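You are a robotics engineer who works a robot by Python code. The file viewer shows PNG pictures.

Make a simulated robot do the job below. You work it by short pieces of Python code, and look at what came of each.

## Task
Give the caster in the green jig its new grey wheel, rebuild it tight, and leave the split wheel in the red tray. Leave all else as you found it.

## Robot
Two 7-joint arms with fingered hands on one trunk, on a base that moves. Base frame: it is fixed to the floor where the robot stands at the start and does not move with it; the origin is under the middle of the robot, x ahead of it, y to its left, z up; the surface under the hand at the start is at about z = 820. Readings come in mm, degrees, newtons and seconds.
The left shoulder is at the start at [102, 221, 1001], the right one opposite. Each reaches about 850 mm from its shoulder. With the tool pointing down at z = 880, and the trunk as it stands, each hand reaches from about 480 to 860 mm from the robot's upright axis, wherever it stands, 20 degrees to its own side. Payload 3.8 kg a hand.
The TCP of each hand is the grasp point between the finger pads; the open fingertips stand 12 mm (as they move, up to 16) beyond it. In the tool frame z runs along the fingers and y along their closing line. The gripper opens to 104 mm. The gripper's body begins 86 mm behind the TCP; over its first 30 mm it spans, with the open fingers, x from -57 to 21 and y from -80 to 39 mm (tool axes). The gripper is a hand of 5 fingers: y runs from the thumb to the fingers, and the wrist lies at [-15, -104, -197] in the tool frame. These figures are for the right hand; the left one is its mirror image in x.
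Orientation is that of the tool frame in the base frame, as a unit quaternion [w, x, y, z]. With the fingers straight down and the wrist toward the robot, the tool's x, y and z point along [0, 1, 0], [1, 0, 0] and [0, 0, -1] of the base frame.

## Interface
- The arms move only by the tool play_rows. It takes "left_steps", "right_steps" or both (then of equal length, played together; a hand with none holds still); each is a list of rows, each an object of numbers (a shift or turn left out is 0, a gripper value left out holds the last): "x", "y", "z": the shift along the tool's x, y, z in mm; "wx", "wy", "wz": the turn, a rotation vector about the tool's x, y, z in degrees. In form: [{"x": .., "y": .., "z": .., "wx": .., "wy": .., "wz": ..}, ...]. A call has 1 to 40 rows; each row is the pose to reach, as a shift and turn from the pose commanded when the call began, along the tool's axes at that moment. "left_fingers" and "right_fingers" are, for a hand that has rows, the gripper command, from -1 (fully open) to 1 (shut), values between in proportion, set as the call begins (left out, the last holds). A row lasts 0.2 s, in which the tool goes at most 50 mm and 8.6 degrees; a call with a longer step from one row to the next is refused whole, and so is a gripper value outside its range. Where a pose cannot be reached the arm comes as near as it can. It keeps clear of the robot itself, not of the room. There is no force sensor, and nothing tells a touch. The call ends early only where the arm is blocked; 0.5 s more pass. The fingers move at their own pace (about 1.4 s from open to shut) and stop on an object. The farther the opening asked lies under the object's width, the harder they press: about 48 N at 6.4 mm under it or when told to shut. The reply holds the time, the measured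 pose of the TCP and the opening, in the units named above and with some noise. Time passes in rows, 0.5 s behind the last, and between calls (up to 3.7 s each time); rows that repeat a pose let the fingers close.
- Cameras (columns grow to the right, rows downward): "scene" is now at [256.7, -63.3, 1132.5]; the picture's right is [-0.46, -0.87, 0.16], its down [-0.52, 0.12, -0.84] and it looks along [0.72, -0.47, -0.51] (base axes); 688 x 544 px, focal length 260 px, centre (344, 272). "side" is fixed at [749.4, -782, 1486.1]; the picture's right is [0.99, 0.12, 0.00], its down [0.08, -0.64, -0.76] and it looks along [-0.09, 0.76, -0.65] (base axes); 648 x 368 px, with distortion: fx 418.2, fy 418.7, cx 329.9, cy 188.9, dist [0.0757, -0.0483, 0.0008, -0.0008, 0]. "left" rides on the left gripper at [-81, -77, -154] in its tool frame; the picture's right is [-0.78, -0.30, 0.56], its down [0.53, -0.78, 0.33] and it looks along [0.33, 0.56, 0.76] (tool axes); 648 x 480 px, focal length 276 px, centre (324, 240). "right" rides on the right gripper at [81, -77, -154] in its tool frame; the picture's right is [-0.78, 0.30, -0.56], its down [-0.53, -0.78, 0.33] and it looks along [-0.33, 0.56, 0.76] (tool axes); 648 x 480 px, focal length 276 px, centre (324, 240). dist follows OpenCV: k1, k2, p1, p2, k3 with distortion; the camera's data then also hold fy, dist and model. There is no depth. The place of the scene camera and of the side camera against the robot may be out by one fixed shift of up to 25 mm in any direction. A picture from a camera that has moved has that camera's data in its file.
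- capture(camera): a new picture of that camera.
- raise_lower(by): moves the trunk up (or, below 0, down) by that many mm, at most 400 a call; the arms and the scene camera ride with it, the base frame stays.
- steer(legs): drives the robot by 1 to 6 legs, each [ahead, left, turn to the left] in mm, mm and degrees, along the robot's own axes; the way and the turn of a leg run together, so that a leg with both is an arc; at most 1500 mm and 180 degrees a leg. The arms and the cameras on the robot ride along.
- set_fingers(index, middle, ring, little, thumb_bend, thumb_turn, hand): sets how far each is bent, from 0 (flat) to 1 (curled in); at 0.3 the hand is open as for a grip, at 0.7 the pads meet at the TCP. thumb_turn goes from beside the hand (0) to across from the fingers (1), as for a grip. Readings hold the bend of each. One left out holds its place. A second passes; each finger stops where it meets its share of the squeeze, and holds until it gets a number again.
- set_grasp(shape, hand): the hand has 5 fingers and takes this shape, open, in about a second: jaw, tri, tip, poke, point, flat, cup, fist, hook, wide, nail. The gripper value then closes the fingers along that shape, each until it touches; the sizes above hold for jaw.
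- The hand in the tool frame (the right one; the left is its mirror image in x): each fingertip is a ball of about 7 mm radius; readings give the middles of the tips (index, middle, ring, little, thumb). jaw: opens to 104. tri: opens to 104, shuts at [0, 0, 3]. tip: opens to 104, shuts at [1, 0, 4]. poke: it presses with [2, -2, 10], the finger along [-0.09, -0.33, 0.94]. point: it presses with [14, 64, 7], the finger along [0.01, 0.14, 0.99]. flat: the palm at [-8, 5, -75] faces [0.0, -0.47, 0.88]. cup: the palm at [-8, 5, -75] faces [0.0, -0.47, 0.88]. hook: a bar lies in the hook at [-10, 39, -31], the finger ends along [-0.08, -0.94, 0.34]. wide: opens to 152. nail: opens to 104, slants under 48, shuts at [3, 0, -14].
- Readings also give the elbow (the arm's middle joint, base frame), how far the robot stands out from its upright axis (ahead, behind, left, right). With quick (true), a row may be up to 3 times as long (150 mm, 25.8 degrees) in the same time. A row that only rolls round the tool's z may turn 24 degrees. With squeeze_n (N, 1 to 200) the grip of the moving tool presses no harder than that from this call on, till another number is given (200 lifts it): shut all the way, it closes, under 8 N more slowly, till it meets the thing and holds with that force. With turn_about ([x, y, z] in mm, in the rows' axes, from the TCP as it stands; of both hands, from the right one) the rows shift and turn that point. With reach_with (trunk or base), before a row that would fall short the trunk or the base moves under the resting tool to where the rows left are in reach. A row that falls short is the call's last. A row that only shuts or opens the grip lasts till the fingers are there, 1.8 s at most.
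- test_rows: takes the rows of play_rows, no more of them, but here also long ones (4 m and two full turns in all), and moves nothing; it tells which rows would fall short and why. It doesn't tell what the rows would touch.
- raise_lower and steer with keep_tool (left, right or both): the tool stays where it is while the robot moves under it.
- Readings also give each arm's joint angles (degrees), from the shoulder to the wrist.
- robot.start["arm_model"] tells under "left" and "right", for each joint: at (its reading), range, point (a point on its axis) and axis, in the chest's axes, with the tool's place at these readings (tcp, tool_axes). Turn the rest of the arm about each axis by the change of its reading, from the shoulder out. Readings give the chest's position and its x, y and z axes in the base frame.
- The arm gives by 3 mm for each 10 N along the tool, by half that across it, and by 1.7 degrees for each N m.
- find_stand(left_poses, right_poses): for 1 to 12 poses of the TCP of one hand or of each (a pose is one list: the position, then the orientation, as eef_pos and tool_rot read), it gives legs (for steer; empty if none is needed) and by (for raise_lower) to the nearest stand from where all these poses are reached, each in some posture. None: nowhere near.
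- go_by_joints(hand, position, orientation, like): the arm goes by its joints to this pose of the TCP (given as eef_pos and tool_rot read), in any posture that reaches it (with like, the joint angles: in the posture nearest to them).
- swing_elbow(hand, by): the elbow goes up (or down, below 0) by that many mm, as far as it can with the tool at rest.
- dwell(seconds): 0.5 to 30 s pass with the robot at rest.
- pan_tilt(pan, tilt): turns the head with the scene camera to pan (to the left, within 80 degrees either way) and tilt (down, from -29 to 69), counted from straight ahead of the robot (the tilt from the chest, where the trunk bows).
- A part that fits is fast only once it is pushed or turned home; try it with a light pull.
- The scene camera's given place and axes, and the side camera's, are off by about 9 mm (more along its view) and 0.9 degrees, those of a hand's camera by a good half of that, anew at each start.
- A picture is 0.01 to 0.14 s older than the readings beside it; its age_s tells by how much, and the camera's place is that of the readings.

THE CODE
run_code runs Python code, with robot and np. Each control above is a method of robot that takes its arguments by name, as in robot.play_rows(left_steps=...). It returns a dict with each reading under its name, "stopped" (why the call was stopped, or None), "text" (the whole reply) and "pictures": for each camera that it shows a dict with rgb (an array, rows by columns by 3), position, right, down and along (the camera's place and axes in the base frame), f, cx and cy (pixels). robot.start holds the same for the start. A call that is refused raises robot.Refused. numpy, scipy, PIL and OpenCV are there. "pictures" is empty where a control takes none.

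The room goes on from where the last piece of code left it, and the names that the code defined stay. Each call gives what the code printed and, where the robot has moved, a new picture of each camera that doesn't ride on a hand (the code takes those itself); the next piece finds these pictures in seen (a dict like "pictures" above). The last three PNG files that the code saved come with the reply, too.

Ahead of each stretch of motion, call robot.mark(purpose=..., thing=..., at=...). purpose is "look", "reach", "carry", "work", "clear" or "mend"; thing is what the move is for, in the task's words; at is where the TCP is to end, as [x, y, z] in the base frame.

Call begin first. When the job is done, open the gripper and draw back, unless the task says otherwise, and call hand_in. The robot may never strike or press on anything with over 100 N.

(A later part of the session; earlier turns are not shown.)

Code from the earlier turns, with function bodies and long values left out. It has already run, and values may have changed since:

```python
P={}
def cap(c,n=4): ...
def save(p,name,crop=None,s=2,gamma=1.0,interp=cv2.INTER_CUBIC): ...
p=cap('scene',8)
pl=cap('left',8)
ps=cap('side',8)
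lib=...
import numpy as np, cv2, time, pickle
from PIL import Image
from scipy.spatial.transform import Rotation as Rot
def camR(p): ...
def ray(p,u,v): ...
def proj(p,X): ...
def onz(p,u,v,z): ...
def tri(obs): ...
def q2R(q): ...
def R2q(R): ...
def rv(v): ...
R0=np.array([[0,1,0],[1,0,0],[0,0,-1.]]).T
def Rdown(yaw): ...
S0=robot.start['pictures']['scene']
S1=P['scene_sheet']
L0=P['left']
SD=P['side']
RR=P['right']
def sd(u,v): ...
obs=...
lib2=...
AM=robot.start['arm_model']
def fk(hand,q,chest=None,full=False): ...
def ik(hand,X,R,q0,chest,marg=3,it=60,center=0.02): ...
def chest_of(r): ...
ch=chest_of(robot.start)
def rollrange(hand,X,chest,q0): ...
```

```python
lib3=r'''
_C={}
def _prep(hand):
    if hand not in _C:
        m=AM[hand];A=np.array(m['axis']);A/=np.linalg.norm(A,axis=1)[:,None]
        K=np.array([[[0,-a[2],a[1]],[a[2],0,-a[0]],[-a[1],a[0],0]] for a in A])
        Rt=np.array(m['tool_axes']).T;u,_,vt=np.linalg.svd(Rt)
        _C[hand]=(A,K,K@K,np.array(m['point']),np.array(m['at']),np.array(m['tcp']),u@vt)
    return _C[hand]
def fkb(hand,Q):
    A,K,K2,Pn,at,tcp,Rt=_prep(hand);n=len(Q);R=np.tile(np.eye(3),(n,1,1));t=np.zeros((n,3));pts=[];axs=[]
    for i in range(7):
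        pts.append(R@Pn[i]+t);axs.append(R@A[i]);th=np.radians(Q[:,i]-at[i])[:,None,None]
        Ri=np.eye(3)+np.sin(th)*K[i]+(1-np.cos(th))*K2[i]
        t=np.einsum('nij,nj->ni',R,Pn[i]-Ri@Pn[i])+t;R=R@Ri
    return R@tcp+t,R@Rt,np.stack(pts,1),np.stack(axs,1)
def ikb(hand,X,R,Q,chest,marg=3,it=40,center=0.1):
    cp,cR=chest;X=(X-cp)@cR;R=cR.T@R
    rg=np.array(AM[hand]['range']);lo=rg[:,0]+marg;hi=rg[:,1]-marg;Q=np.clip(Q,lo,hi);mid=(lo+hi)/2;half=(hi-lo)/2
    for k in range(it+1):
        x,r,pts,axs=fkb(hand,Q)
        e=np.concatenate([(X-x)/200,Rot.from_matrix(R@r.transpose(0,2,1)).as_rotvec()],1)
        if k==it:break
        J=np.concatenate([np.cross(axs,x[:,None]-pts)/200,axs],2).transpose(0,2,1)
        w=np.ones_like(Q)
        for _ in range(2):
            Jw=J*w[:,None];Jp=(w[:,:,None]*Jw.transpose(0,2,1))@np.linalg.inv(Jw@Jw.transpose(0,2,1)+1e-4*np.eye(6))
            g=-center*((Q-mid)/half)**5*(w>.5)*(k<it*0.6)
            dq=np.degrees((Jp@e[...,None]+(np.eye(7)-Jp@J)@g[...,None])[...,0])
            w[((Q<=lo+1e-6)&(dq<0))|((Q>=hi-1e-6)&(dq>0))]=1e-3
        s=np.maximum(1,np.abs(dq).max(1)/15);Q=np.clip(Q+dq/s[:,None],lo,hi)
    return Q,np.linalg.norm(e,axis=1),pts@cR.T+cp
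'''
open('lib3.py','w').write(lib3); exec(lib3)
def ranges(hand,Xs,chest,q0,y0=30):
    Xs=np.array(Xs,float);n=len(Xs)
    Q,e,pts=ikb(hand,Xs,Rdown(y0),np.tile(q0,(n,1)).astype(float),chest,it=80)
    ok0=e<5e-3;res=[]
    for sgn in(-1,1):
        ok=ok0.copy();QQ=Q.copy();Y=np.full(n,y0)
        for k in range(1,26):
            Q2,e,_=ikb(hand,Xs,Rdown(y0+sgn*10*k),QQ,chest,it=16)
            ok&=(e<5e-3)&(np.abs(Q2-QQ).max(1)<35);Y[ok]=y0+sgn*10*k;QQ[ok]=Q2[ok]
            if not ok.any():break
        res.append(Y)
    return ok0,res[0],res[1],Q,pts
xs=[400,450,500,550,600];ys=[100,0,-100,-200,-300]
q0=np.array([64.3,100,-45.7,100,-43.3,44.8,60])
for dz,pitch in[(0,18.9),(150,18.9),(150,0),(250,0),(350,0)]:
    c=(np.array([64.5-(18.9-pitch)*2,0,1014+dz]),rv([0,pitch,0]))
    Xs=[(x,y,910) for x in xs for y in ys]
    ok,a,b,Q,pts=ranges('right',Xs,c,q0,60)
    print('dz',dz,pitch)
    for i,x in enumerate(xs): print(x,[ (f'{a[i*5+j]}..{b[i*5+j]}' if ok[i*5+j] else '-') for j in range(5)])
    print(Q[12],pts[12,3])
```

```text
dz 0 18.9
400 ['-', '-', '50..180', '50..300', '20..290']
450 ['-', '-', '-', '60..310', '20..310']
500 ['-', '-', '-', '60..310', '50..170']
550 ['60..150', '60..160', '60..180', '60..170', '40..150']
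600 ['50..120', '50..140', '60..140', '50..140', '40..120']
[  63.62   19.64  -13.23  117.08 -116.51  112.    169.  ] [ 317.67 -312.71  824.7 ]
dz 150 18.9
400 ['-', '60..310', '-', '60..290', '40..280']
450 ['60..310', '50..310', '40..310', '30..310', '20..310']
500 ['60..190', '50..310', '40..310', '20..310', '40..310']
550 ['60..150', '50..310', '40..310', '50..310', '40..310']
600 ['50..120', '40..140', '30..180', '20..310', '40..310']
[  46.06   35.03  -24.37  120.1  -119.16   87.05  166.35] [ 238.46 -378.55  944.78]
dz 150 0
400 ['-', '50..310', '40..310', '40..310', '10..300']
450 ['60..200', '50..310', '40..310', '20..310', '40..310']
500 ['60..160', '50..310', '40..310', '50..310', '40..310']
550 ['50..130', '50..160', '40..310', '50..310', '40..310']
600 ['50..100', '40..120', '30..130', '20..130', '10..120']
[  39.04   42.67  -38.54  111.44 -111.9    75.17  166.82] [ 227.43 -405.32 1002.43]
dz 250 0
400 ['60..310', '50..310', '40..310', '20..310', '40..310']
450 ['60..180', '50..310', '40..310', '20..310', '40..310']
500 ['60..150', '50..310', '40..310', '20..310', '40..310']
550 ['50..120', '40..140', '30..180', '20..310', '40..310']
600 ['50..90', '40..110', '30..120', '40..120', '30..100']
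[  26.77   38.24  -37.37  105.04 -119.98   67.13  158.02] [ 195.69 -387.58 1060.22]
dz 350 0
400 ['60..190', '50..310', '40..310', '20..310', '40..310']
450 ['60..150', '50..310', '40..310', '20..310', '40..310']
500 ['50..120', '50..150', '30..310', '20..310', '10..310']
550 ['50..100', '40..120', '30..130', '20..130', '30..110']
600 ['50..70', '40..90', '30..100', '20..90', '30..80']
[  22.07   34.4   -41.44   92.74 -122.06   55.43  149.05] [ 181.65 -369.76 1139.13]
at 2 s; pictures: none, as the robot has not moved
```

```python
Xs=[(440,-25,910),(448,-75,910),(386,-90,910),(454,-120,910),(400,-250,835)]
q0=np.array([30,40,-37,105,60,-67,-20])
for dz,pitch in[(0,18.9),(100,18.9),(150,18.9),(200,18.9),(150,8),(200,0),(250,0),(300,0)]:
    c=(np.array([64.5-(18.9-pitch)*2,0,1014+dz]),rv([0,pitch,0]))
    ok,a,b,Q,pts=ranges('right',Xs,c,q0,60)
    print('dz',dz,pitch,[ (f'{a[i]}..{b[i]}' if ok[i] else '-') for i in range(5)],Q[2].round(),pts[2,3].round())
for h,poses in [('right',[[776,-332,840]+R2q(Rdown(0))]),('right',[[386,-90,910]+R2q(Rdown(y)) for y in(-90,-45,0,45,90,135,180)])]:
    r=robot.find_stand(right_poses=poses);print({k:v for k,v in r.items() if k!='pictures'})
```

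```text
dz 0 18.9 ['-110..230', '-120..230', '60..240', '-120..220', '50..230'] [ 83.  60. -39. 140.  93. -82.  16.] [ 259. -464.  950.]
dz 100 18.9 ['-110..250', '-110..240', '-', '20..240', '50..230'] [106.  70. -86. 141.  86. -57.  12.] [ 228. -486. 1098.]
dz 150 18.9 ['-110..250', '-100..250', '-', '-100..240', '40..230'] [ 95.  71. -85. 141.  75. -53.  12.] [ 224. -486. 1123.]
dz 200 18.9 ['-70..250', '-70..250', '60..260', '-80..240', '10..240'] [ 42.  62. -43. 141.  58. -63.   5.] [ 182. -470. 1068.]
dz 150 8 ['-110..240', '-100..240', '60..260', '-100..240', '20..230'] [ 35.  57. -36. 140.  65. -71.   3.] [ 181. -457. 1015.]
dz 200 0 ['-80..240', '-80..240', '30..250', '-90..230', '-100..230'] [ 21.  55. -39. 133.  58. -66.  -2.] [ 153. -448. 1051.]
dz 250 0 ['-60..240', '-70..230', '-70..250', '-70..230', '-110..220'] [ 15.  53. -41. 129.  53. -61.  -6.] [ 137. -441. 1084.]
dz 300 0 ['-70..230', '-80..230', '-80..250', '-90..230', '-130..220'] [ 11.  50. -42. 123.  49. -55. -11.] [ 125. -431. 1118.]
{'stopped': None, 'text': 'legs: [[75.0, -150.0, 0.0]]\nby: 0.0', 'legs': [[75.0, -150.0, 0.0]], 'by': 0.0}
{'stopped': None, 'text': 'legs: []\nby: 100.0', 'legs': [], 'by': 100.0}
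at 2 s; pictures: scene, side
```

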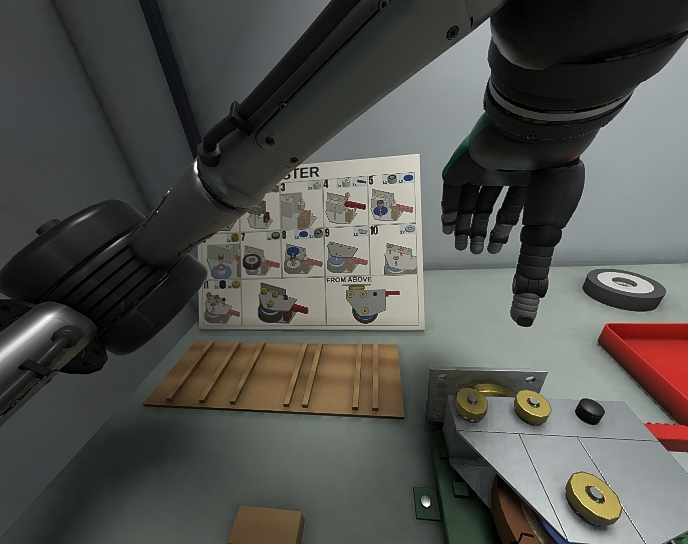

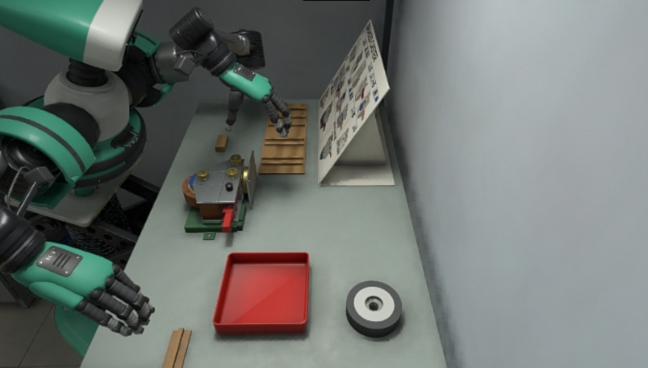

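```python
LOG=[]   # pictures with the robot's state
ST=dict(r) if False else None
def keep(r):
    global ST
    if 'right_eef_pos' in r: ST={k:v for k,v in r.items() if k not in('pictures',)}
    return r
def shot(c,tag,n=4):
    p=cap(c,n);p['cam']=c;p['tag']=tag;p['st']=ST;P[tag]=p;return p
robot.mark(purpose='look',thing='the caster in the green jig',at=[494.2,-51.9,1009.3])
r=keep(robot.pan_tilt(pan=-12,tilt=36))
p=shot('scene','S2',8)
print({k:v for k,v in p.items() if k not in('rgb','st')})
save(p,'a.png',(190,130,510,400),4.5,0.75,cv2.INTER_LANCZOS4)
```

```text
{'position': array([ 243.5,  -24.5, 1087.8]), 'right': array([-0.2 , -0.98,  0.07]), 'down': array([-0.81,  0.12, -0.58]), 'along': array([ 0.56, -0.17, -0.81]), 'f': 259.8, 'cx': 344.0, 'cy': 272.0, 'age_s': 0.077, 'cam': 'scene', 'tag': 'S2'}
at 3 s; pictures: scene, side, a.png
```

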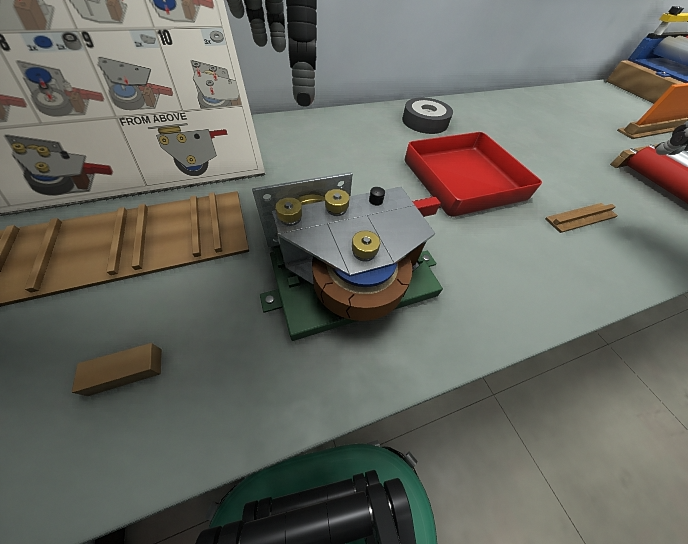

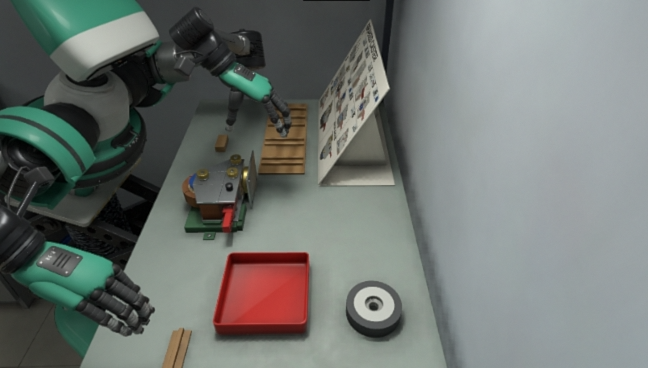

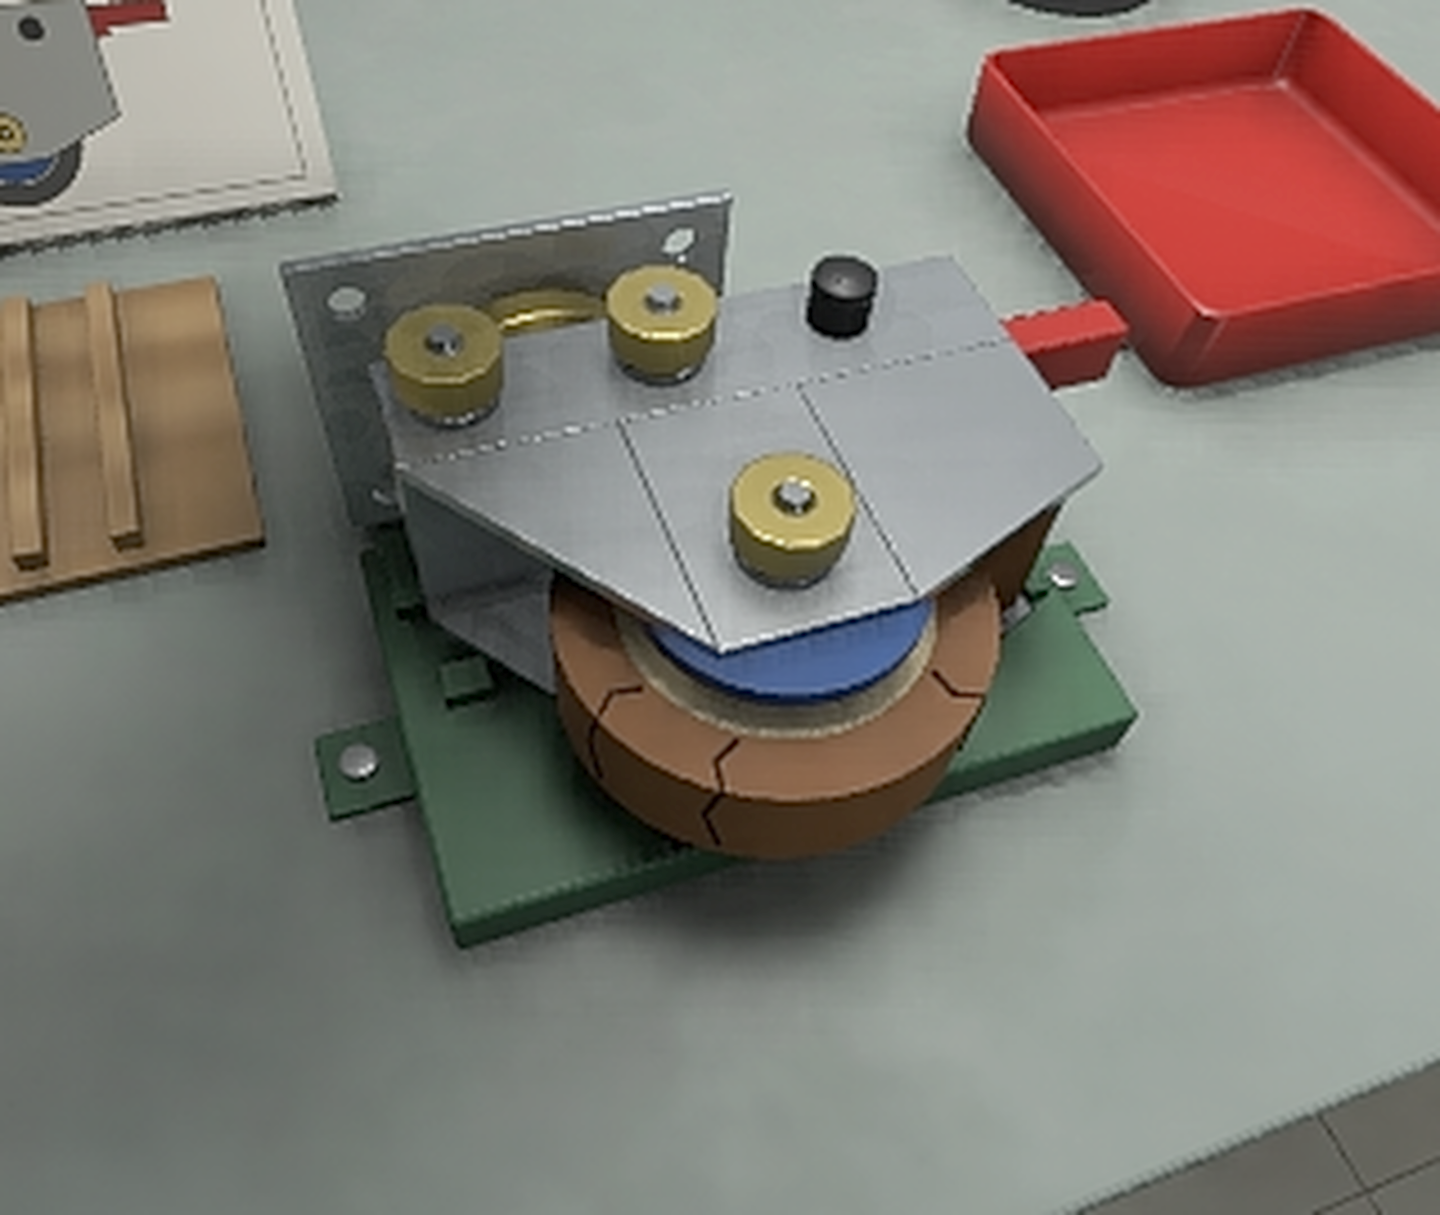

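```python
save(P['S2'],'a.png',(0,0,260,210),5.5,0.9,cv2.INTER_LANCZOS4)
```

```text
at 3 s; pictures: a.png
```

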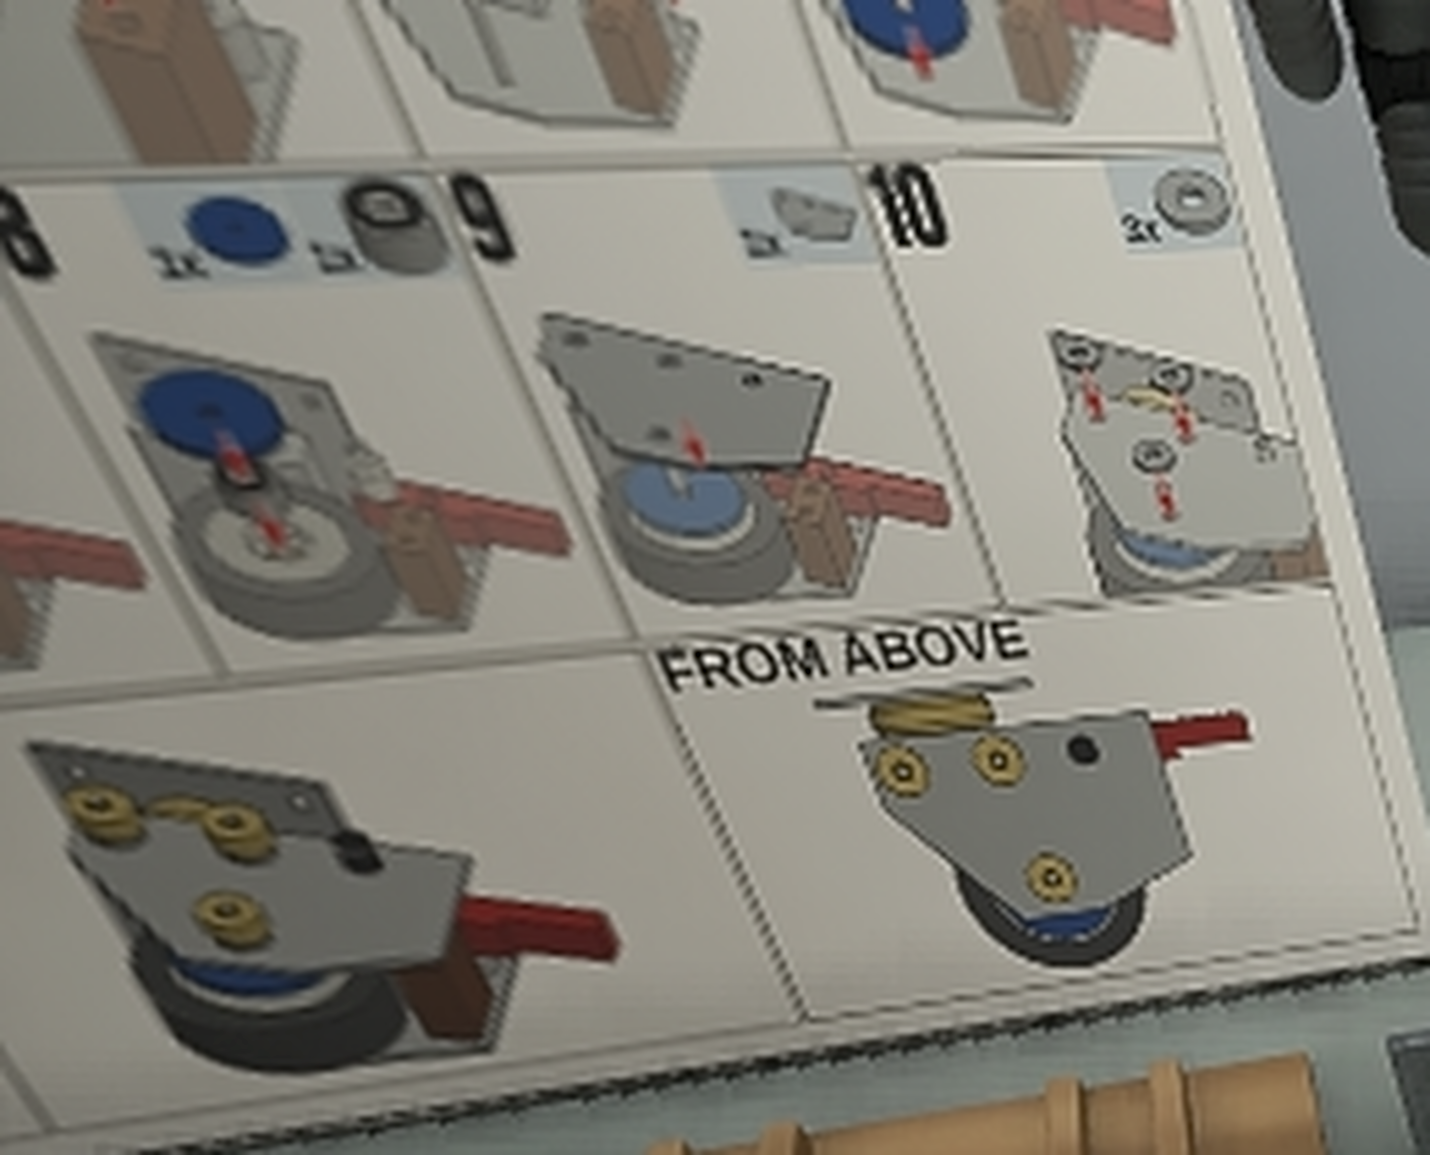

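```python
def show(r,hands=('left','right')):
    print('t',r.get('time'),'stopped',r.get('stopped'))
    for h in hands:
        R=q2R(r[h+'_tool_rot']);e=Rot.from_matrix(R@R0.T).as_euler('zyx',degrees=True)
        print(h,r[h+'_eef_pos'],'yaw,p,r',e.round(1),'w',r[h+'_gripper_width'],'q',r[h+'_joint angles'])
robot.mark(purpose='reach',thing='the black cap of the caster',at=[454,-120,990])
r=keep(robot.raise_lower(by=250))
print(r['text'])
```

```text
time: 6.5
left_eef_pos: [494.3, -52.3, 1258.3]
left_tool_rot: [0.001, 0.707, 0.707, 0.002]
left_gripper_width: 103.7
left_shape: jaw
left_bend: [0.3, 0.3, 0.3, 0.3, 0.3, 0.97]
left_fingertips: [[-6.0, 57.8, 2.9], [11.0, 59.5, 4.2], [27.5, 60.0, 0.1], [43.4, 56.8, -18.6], [-0.1, -58.7, 2.3]]
left_joint angles: [85.7, 4.4, -52.8, 88.9, 41.5, -112.7, 59.1]
left_elbow: [313.3, 220.1, 1264.8]
right_eef_pos: [374.0, -465.2, 1196.8]
right_tool_rot: [-0.002, 0.707, 0.708, -0.001]
right_gripper_width: 103.6
right_shape: jaw
right_bend: [0.3, 0.3, 0.3, 0.3, 0.3, 0.97]
right_fingertips: [[5.6, 58.2, 3.1], [-11.2, 58.6, 4.1], [-28.1, 59.0, -0.4], [-43.0, 57.6, -19.4], [-0.1, -58.9, 2.4]]
right_joint angles: [19.4, 146.6, -35.8, 116.4, -26.5, 30.5, 157.3]
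right_elbow: [-32.0, -397.3, 1510.5]
trunk travel left (down, up): [-350.0, 106.0]
robot x, y, heading: [0.6, -3.9, 0.2]
stands out: [571.0, 333.0, 291.0, 529.0]
chest position: [-20.0, -0.1, 1278.6]
chest axes: [[0.9995, 0.0, -0.0319], [0.0, 1.0, 0.0002], [0.0319, -0.0002, 0.9995]]
head pan, tilt: [-11.9, 36.0]
at 6 s; pictures: scene, side
```

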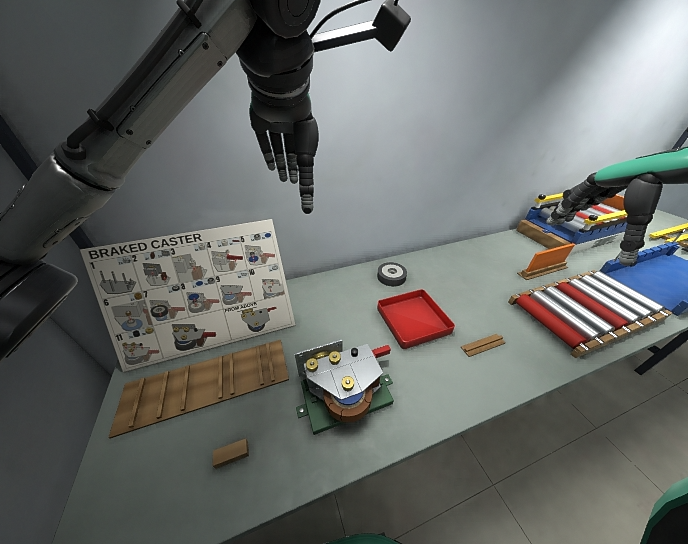

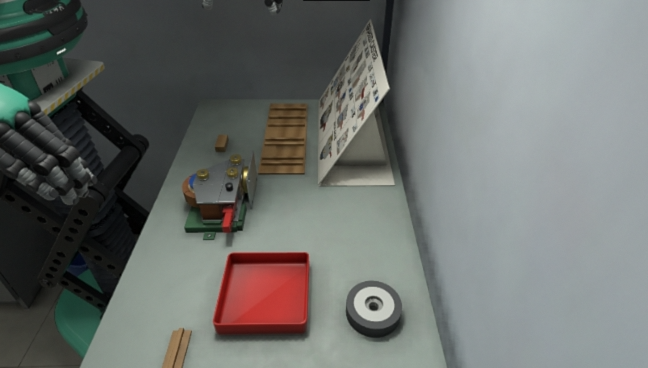

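```python
shot('scene','S3',6);shot('left','L1',6);shot('right','R1',6)
ch=chest_of(ST)
Xs=[(440,-25,905),(448,-75,905),(386,-90,905),(454,-120,905),(400,-250,830),(520,-200,830),(776,-332,840),(600,-330,850)]
q0=np.array([30,40,-37,105,60,-67,-20])
ok,a,b,Q,pts=ranges('right',Xs,ch,q0,60)
for i in range(len(Xs)):print(Xs[i],(f'{a[i]}..{b[i]}' if ok[i] else '-'),Q[i].round(),pts[i,3].round())
ok,a,b,Q,pts=ranges('right',Xs,ch,q0,0)
for i in range(len(Xs)):print(Xs[i],(f'{a[i]}..{b[i]}' if ok[i] else '-'),Q[i].round(),pts[i,3].round())
save(P['L1'],'a.png',None,2);save(P['R1'],'b.png',None,2)
```

```text
(440, -25, 905) -70..220 [ 33.  32. -49. 104.  52. -63. -12.] [ 172. -357. 1067.]
(448, -75, 905) -70..220 [ 31.  38. -45. 104.  58. -63. -18.] [ 157. -384. 1076.]
(386, -90, 905) -70..240 [ 22.  46. -42. 118.  56. -61. -13.] [ 113. -419. 1082.]
(454, -120, 905) -80..210 [ 29.  43. -41. 103.  64. -62. -24.] [ 144. -405. 1086.]
(400, -250, 830) -120..210 [  8.  58. -29. 101.  80. -50. -48.] [  63. -460. 1113.]
(520, -200, 830) -130..120 [ 33.  36. -38.  74.  74. -58. -51.] [ 166. -380. 1079.]
(776, -332, 840) - [ 64.  19. -40.  20.  74. -72. -81.] [ 280. -297. 1165.]
(600, -330, 850) -90..60 [ 62.  23. -31.  15.  79. -69. -89.] [ 269. -323. 1162.]
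(440, -25, 905) -70..220 [ 23.  18. -48. 110.  -0. -86.  50.] [ 139. -291. 1019.]
(448, -75, 905) -70..220 [ 21.  25. -43. 113.   5. -83.  48.] [ 129. -328. 1027.]
(386, -90, 905) -70..240 [ 10.  30. -42. 126.   1. -85.  50.] [  79. -352. 1022.]
(454, -120, 905) -80..210 [ 19.  32. -39. 115.  10. -79.  46.] [ 118. -360. 1039.]
(400, -250, 830) -120..210 [ -7.  49. -23. 117.  15. -56.  43.] [  18. -435. 1077.]
(520, -200, 830) -130..120 [ 19.  32. -32.  94.  16. -60.  34.] [ 120. -360. 1040.]
(776, -332, 840) - [ 61.  17. -66.  20.  62. -37.   2.] [ 274. -279. 1142.]
(600, -330, 850) -90..60 [ 33.  35. -28.  70.  36. -52.  12.] [ 170. -378. 1080.]
at 6 s; pictures: a.png, b.png
```

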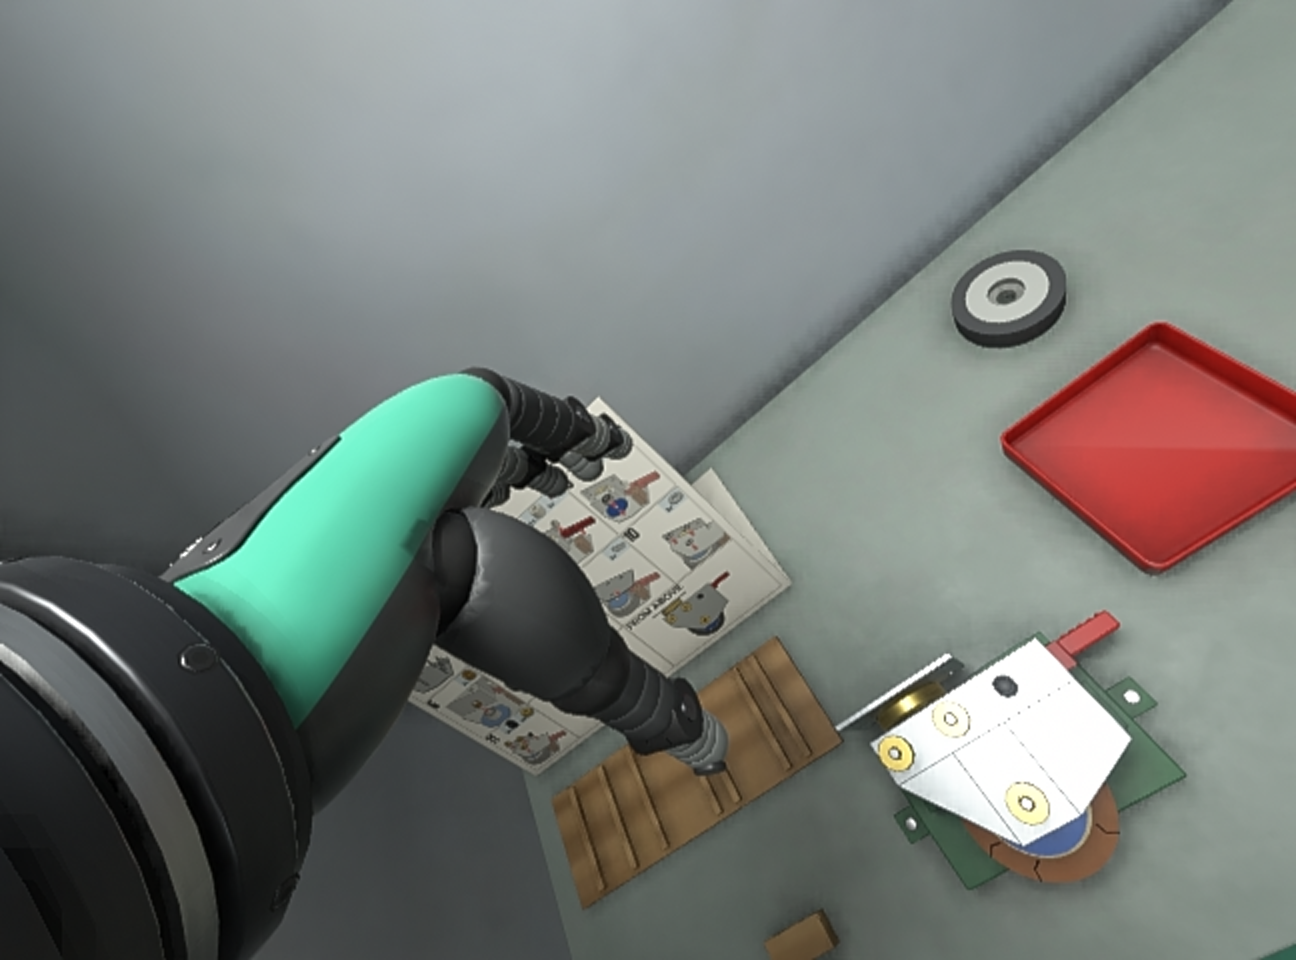

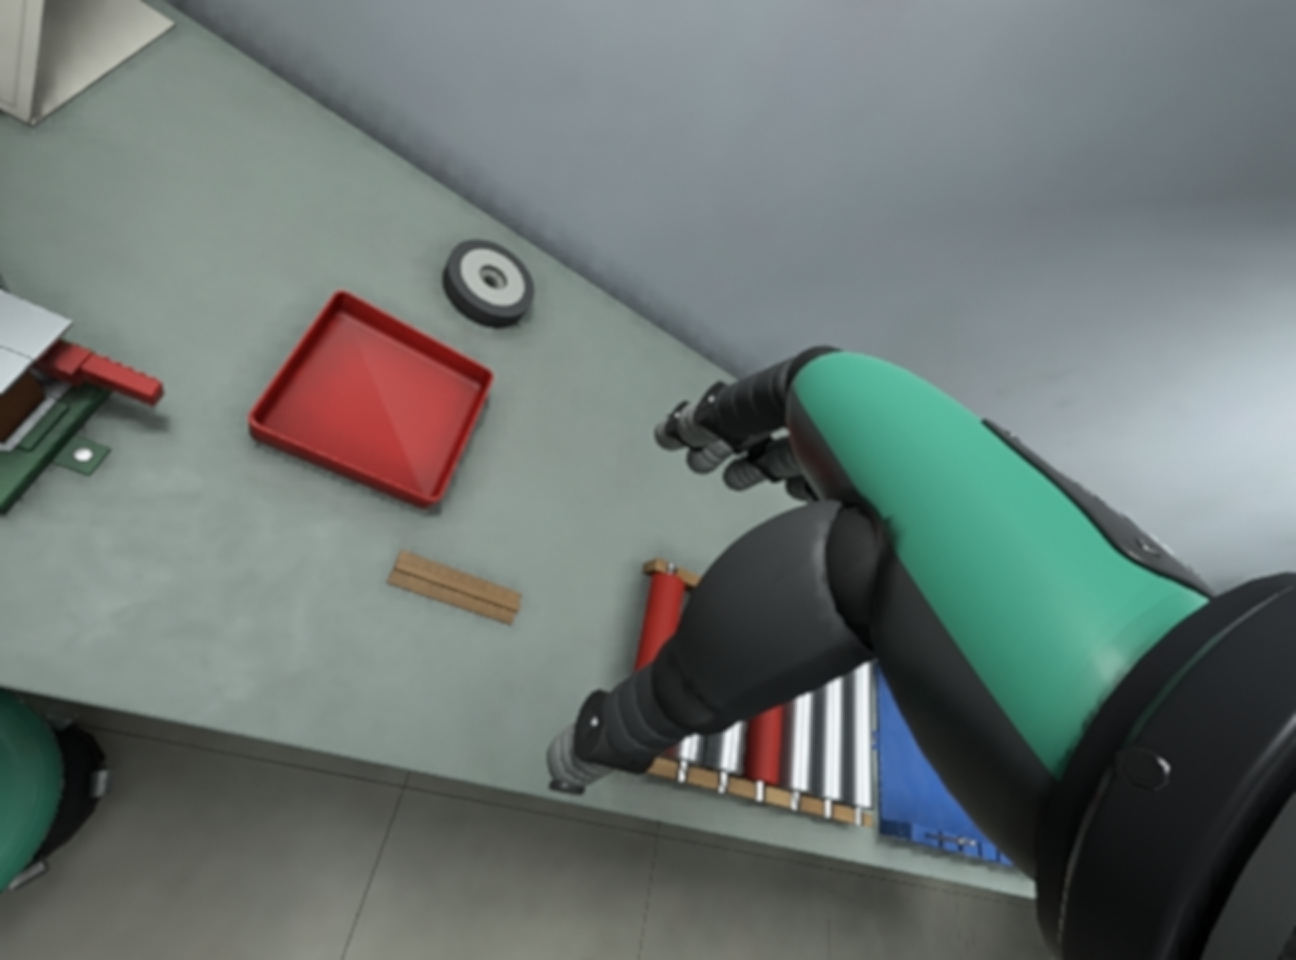

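```python
CAMT={'left':(np.array([-81,-77,-154.]),np.array([[-0.78,-0.30,0.56],[0.53,-0.78,0.33],[0.33,0.56,0.76]]).T),
      'right':(np.array([81,-77,-154.]),np.array([[-0.78,0.30,-0.56],[-0.53,-0.78,0.33],[-0.33,0.56,0.76]]).T)}
for h,t in[('left','L1'),('right','R1')]:
    p=P[t];R=q2R(ST[h+'_tool_rot']);CAMT[h]=(R.T@(p['position']-ST[h+'_eef_pos']),R.T@camR(p));print(CAMT[h])
rng=np.random.default_rng(0)
N=400000
Rs=Rot.from_rotvec(rng.normal(size=(N,3))*0.8).as_matrix()@Rdown(-40)
Cp=np.c_[rng.uniform(230,480,N),rng.uniform(40,260,N),rng.uniform(950,1060,N)]
T=Cp-Rs@CAMT['left'][0];Rc=Rs@CAMT['left'][1]
tg=np.array([(440,-25,905),(448,-75,905),(386,-90,905),(454,-120,905),(386,-90,860),(386,-90,950),(440,-25,950)],float)
c=np.einsum('nkj,nji->nki',tg[None]-Cp[:,None],Rc);uv=276*c[...,:2]/c[...,2:]+[324,240]
vis=(c[...,2]>0)&(uv[...,0]<625)&(uv[...,0]>25)&(uv[...,1]>25)&(uv[...,1]<455)&((uv[...,0]>385)|(uv[...,1]<160))
ok=vis.all(1)
sp=np.array([(-6,60,0,14),(43,58,-15,14),(15,55,-45,30),(0,-59,0,14),(0,-50,-50,22),(10,0,-75,50),(15,-45,-120,45),(15,-104,-197,60),(-88,-90,-172,40)],float)
W=T[:,None]+np.einsum('nij,kj->nki',Rs,sp[:,:3])
cl=np.full(N,1e9)
for n_ in tg[:4]:
    d=np.hypot(W[...,0]-n_[0],W[...,1]-n_[1]);h=W[...,2]-905
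    for (r_,h0,h1) in[(85,-100,60),(105,60,115),(170,115,280)]:
        dd=np.hypot(np.maximum(d-r_,0),np.maximum(np.maximum(h0-h,h-h1),0))-sp[:,3];cl=np.minimum(cl,dd.min(1))
ok&=(cl>22)&((W[...,2]-sp[:,3]).min(1)>865)&((W[...,0]+sp[:,3]).max(1)<590)
idx=np.where(ok)[0];print(len(idx))
res=np.linalg.norm(c[idx,:3],axis=2).mean(1)*0.5+c[idx,:3,2].mean(1)*0.5
idx=idx[np.argsort(res)[:400]]
ql=np.array([30,30,-40,100,0,-60,30.])
Q,e,pts=ikb('left',T[idx],Rs[idx],np.tile(ST['left_joint angles'],(len(idx),1)).astype(float),ch,marg=10,it=80)
k=0
for j,i in enumerate(idx):
    if e[j]<5e-3:
        print(i,T[i].round(),Cp[i].round(),'rv',np.degrees(Rot.from_matrix(Rs[i]@R0.T).as_rotvec()).round(),'z',Rs[i][:,2],'cl',cl[i].round(),Q[j].round(),pts[j,3].round(),uv[i,1].round());k+=1
        if k>14:break
```

```text
(array([ -81.68,  -76.44, -154.64]), array([[-0.78,  0.53,  0.33],
       [-0.3 , -0.78,  0.55],
       [ 0.56,  0.33,  0.76]]))
(array([  81.33,  -78.25, -155.55]), array([[-0.78, -0.54, -0.33],
       [ 0.3 , -0.78,  0.56],
       [-0.56,  0.33,  0.76]]))
352
186344 [427. 119. 893.] [ 318.  159. 1045.] rv [-35. -10. -15.] z [ 0.08 -0.58 -0.81] cl 26.0 [ 20.  63. -54. 113.  39. -14.  53.] [  85.  470. 1136.] [501. 175.]
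11916 [427. 100. 900.] [ 290.  164. 1016.] rv [-61. -23.   9.] z [ 0.4  -0.82 -0.42] cl 27.0 [-16.  33. -21. 109. -16.   1. 102.] [ -31.  373. 1032.] [500. 311.]
291151 [359.  98. 897.] [ 241.  108. 1047.] rv [-40. -17.  11.] z [ 0.34 -0.6  -0.73] cl 33.0 [-13.  54. -39. 129. -30. -36. 116.] [  -5.  447. 1093.] [506. 211.]
293633 [481. 145. 896.] [ 373.  197. 1045.] rv [-26.  -8. -36.] z [-0.02 -0.44 -0.9 ] cl 26.0 [ 27.  53. -46.  95.  94. -34. -23.] [ 120.  441. 1112.] [503. 124.]
387441 [390.  91. 911.] [ 242.  125. 1026.] rv [-54. -30.  13.] z [ 0.51 -0.72 -0.47] cl 29.0 [-28.  25. -17. 119. -54.  -7. 123.] [ -91.  335. 1031.] [489. 296.]
254532 [491.  92. 912.] [ 396.  195. 1041.] rv [-57.  -8. -18.] z [-0.02 -0.84 -0.54] cl 29.0 [ 11.  33. -23.  88. 104. -38. -21.] [  88.  370. 1034.] [489. 284.]
203390 [463.  88. 904.] [ 381.  187. 1044.] rv [-57.  -3. -13.] z [-0.07 -0.83 -0.55] cl 27.0 [ 10.  40. -29.  94. 103. -32. -10.] [  79.  398. 1051.] [469. 263.]
390644 [396. 111. 915.] [ 266.  152. 1049.] rv [-63. -22.  29.] z [ 0.54 -0.74 -0.4 ] cl 39.0 [-29.  26. -16. 122. -29. -16. 117.] [ -92.  341. 1034.] [500. 352.]
269496 [457. 112. 915.] [ 316.  196. 1013.] rv [-53. -27. -17.] z [ 0.26 -0.82 -0.51] cl 30.0 [ 10.  53. -45.  99.  17.  17.  71.] [  68.  443. 1091.] [497. 276.]
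318275 [399. 153. 890.] [ 302.  173. 1054.] rv [-23.  -2. -24.] z [-0.04 -0.38 -0.92] cl 30.0 [ 23.  68. -54. 117.  59. -25.  27.] [  82.  484. 1163.] [470.  90.]
221623 [440. 121. 898.] [ 334.  185. 1043.] rv [-40.  -9. -21.] z [ 0.03 -0.65 -0.76] cl 27.0 [ 20.  60. -50. 105. 100. -14. -10.] [  90.  462. 1126.] [485. 190.]
332719 [466.  99. 915.] [ 348.  198. 1027.] rv [-56. -18. -19.] z [ 0.11 -0.85 -0.52] cl 25.0 [ 42.  58. -82.  95.  39.  22.  67.] [ 138.  455. 1145.] [478. 276.]
205782 [420. 110. 921.] [ 266.  168. 1018.] rv [-56. -31.  -1.] z [ 0.43 -0.79 -0.44] cl 31.0 [-20.  32. -15. 111. -26.   8.  99.] [ -48.  367. 1032.] [492. 305.]
273189 [450. 121. 903.] [ 363.  193. 1056.] rv [-49.  -4.  -8.] z [-0.   -0.76 -0.65] cl 36.0 [ 20.  59. -50. 103.  98. -14.   9.] [  91.  460. 1122.] [505. 242.]
181514 [495.  91. 908.] [ 395.  215. 1013.] rv [-59. -14. -32.] z [-0.06 -0.86 -0.51] cl 29.0 [ 14.  22. -13.  75. 109. -55. -44.] [ 105.  324. 1016.] [472. 267.]
at 6 s; pictures: none, as the robot has not moved
```

```python
S3=P['S3']
print(onz(S3,113,372,820),onz(S3,52,544,820),onz(S3,150,535,820),onz(S3,600,365,820),onz(S3,300,277,820))
print(onz(SD,198,100,820),onz(SD,318,100,820),onz(SD,445,366,820),onz(SD,82,366,820))
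a=cv2.resize(S3['rgb'][100:544,0:300],None,fx=2,fy=2);b=cv2.resize(S1['rgb'][100:544,0:300],None,fx=2,fy=2)
im=np.hstack([a,b]);Image.fromarray((255*(im/255.)**0.55).astype(np.uint8)).save('a.png')
save(cap('side',6),'b.png',(0,0,420,368),2.5,0.55)
```

```text
[587.21 448.79 820.  ] [280.67 401.97 820.  ] [260.39 257.51 820.  ] [ 361.37 -737.33  820.  ] [866.74 -23.76 820.  ]
[180.29 388.77 820.  ] [565.52 438.32 820.  ] [ 895.22 -421.71  820.  ] [ 311.87 -487.4   820.  ]
at 6 s; pictures: a.png, b.png
```

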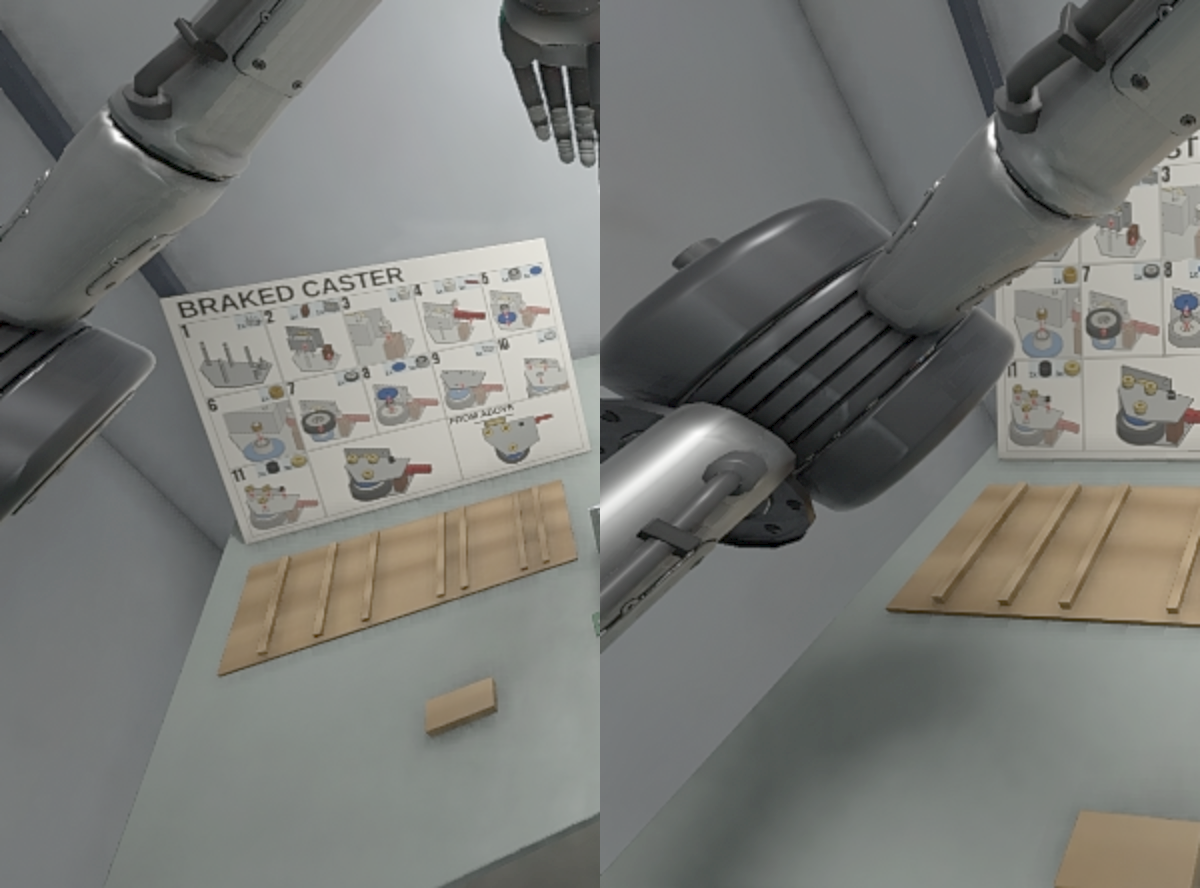

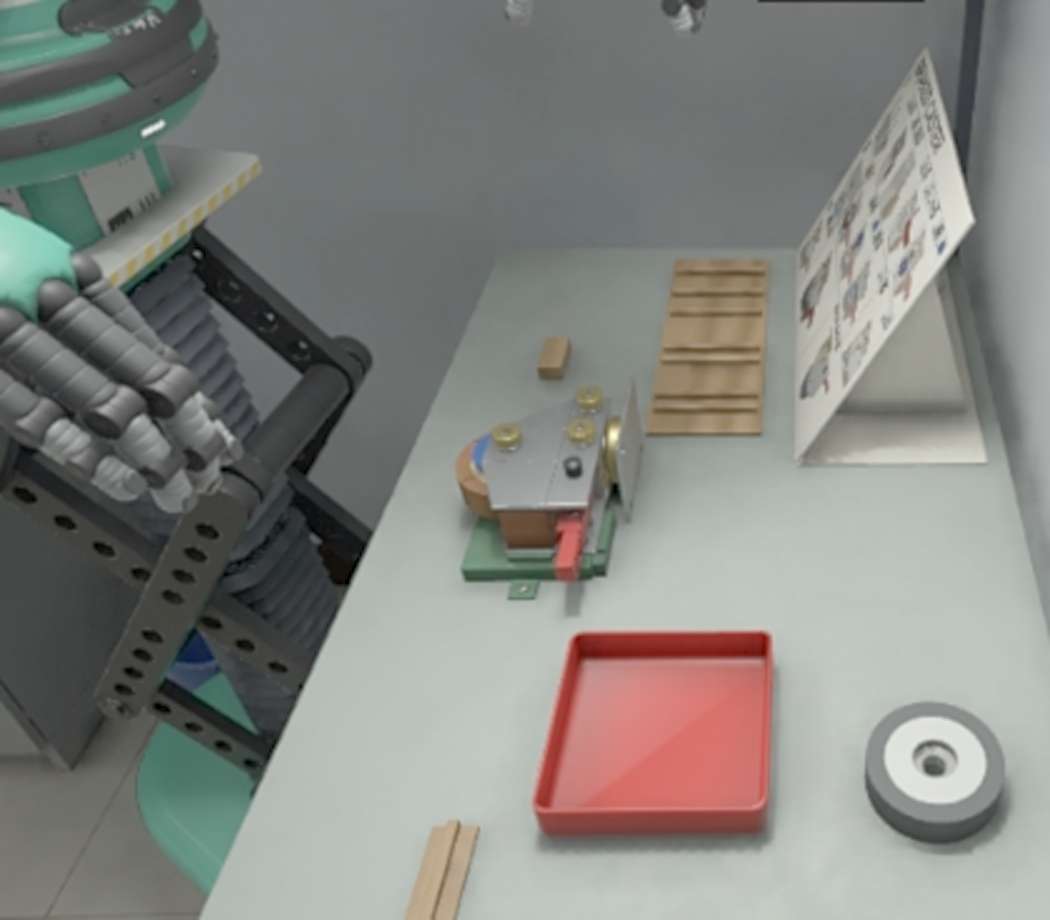

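```python
Tl=np.array([455,112,905.]);Rl=rv([-48,-8,-18])@R0
Q0=np.array([[15,35,-30,100,70,-25,20],[20,30,-30,95,90,-30,0],[15,38,-30,100,100,-30,-10.]])
Q,e,pts=ikb('left',np.tile(Tl,(3,1)),Rl,Q0,ch,marg=10,it=60,center=0.0)
print(Q,e,pts[:,3])
pc=dict(P['L1']);pc['position']=Tl+Rl@CAMT['left'][0];M=Rl@CAMT['left'][1];pc['right'],pc['down'],pc['along']=M.T
print(pc['position'],proj(pc,tg))
Tr=np.array([440,-135,1020.]);Qr,e,pts=ikb('right',Tr[None],Rdown(20),np.array([[25,40,-45,115,25,-80,30.]]),ch,marg=10,it=60,center=0.0);print(Qr,e,pts[:,3])
```

```text
[[  7.29  45.68 -28.72  99.57  98.81 -28.13 -12.97]
 [  5.08  42.53 -24.55  99.57  95.09 -31.29 -12.2 ]
 [  7.06  45.39 -28.31  99.57  98.45 -28.42 -12.88]] [0. 0. 0.] [[  65.87  420.13 1066.93]
 [  59.23  409.45 1056.04]
 [  65.23  419.17 1065.89]]
[ 356.26  193.25 1046.69] [[462.72 249.91]
 [485.89 231.4 ]
 [559.63 265.58]
 [503.93 218.39]
 [530.7  299.38]
 [595.96 223.15]
 [486.37 206.07]]
[[ 29.67  44.36 -33.06 126.21  38.87 -82.86  30.1 ]] [0.] [[ 144.36 -413.63 1094.55]]
at 6 s; pictures: none, as the robot has not moved
```

```python
robot.mark(purpose='reach',thing='the side plate of the caster (waiting beside it)',at=Tl.tolist())
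r=keep(robot.go_by_joints(hand='left',position=Tl.tolist(),orientation=R2q(Rl),like=[8,35,-22,100,92,-34,-12]));show(r)
print(r['left_elbow'])
shot('left','L2',6)
robot.mark(purpose='reach',thing='the black cap of the caster',at=Tr.tolist())
r=keep(robot.go_by_joints(hand='right',position=Tr.tolist(),orientation=R2q(Rdown(20)),like=Qr[0].tolist()));show(r)
shot('right','R2',6)
r=keep(robot.set_grasp(shape='tri',hand='right'));print(r['right_fingertips'],r['right_bend'],r['right_gripper_width'])
shot('right','R2b',6);shot('left','L2b',6)
save(P['L2b'],'a.png',None,2);save(P['R2b'],'b.png',None,2)
```

```text
t 9.6 stopped None
left [455.3, 111.1, 904.4] yaw,p,r [-19.    0.2 -48.4] w 103.7 q [3.0, 38.1, -19.7, 99.3, 90.7, -35.5, -11.7]
right [372.1, -464.7, 1198.1] yaw,p,r [0.2 0.  0.2] w 103.6 q [19.4, 146.6, -35.6, 116.2, -26.4, 30.6, 157.3]
[52.5, 395.2, 1041.9]
t 13.2 stopped None
left [455.3, 111.5, 904.4] yaw,p,r [-19.1   0.2 -48.4] w 103.7 q [3.0, 38.2, -19.7, 99.4, 90.8, -35.6, -11.7]
right [439.6, -135.5, 1019.1] yaw,p,r [20.2  0.1 -0.1] w 103.6 q [29.4, 44.1, -32.9, 126.1, 38.7, -83.0, 29.7]
[[8.5, 58.6, 3.2], [-9.4, 59.5, 4.3], [-25.6, -6.5, -49.6], [-37.3, -9.1, -56.3], [-0.1, -58.9, 2.4]] [0.31, 0.3, 0.91, 0.92, 0.3, 0.97] 102.3
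at 14 s; pictures: scene, side, a.png, b.png
```

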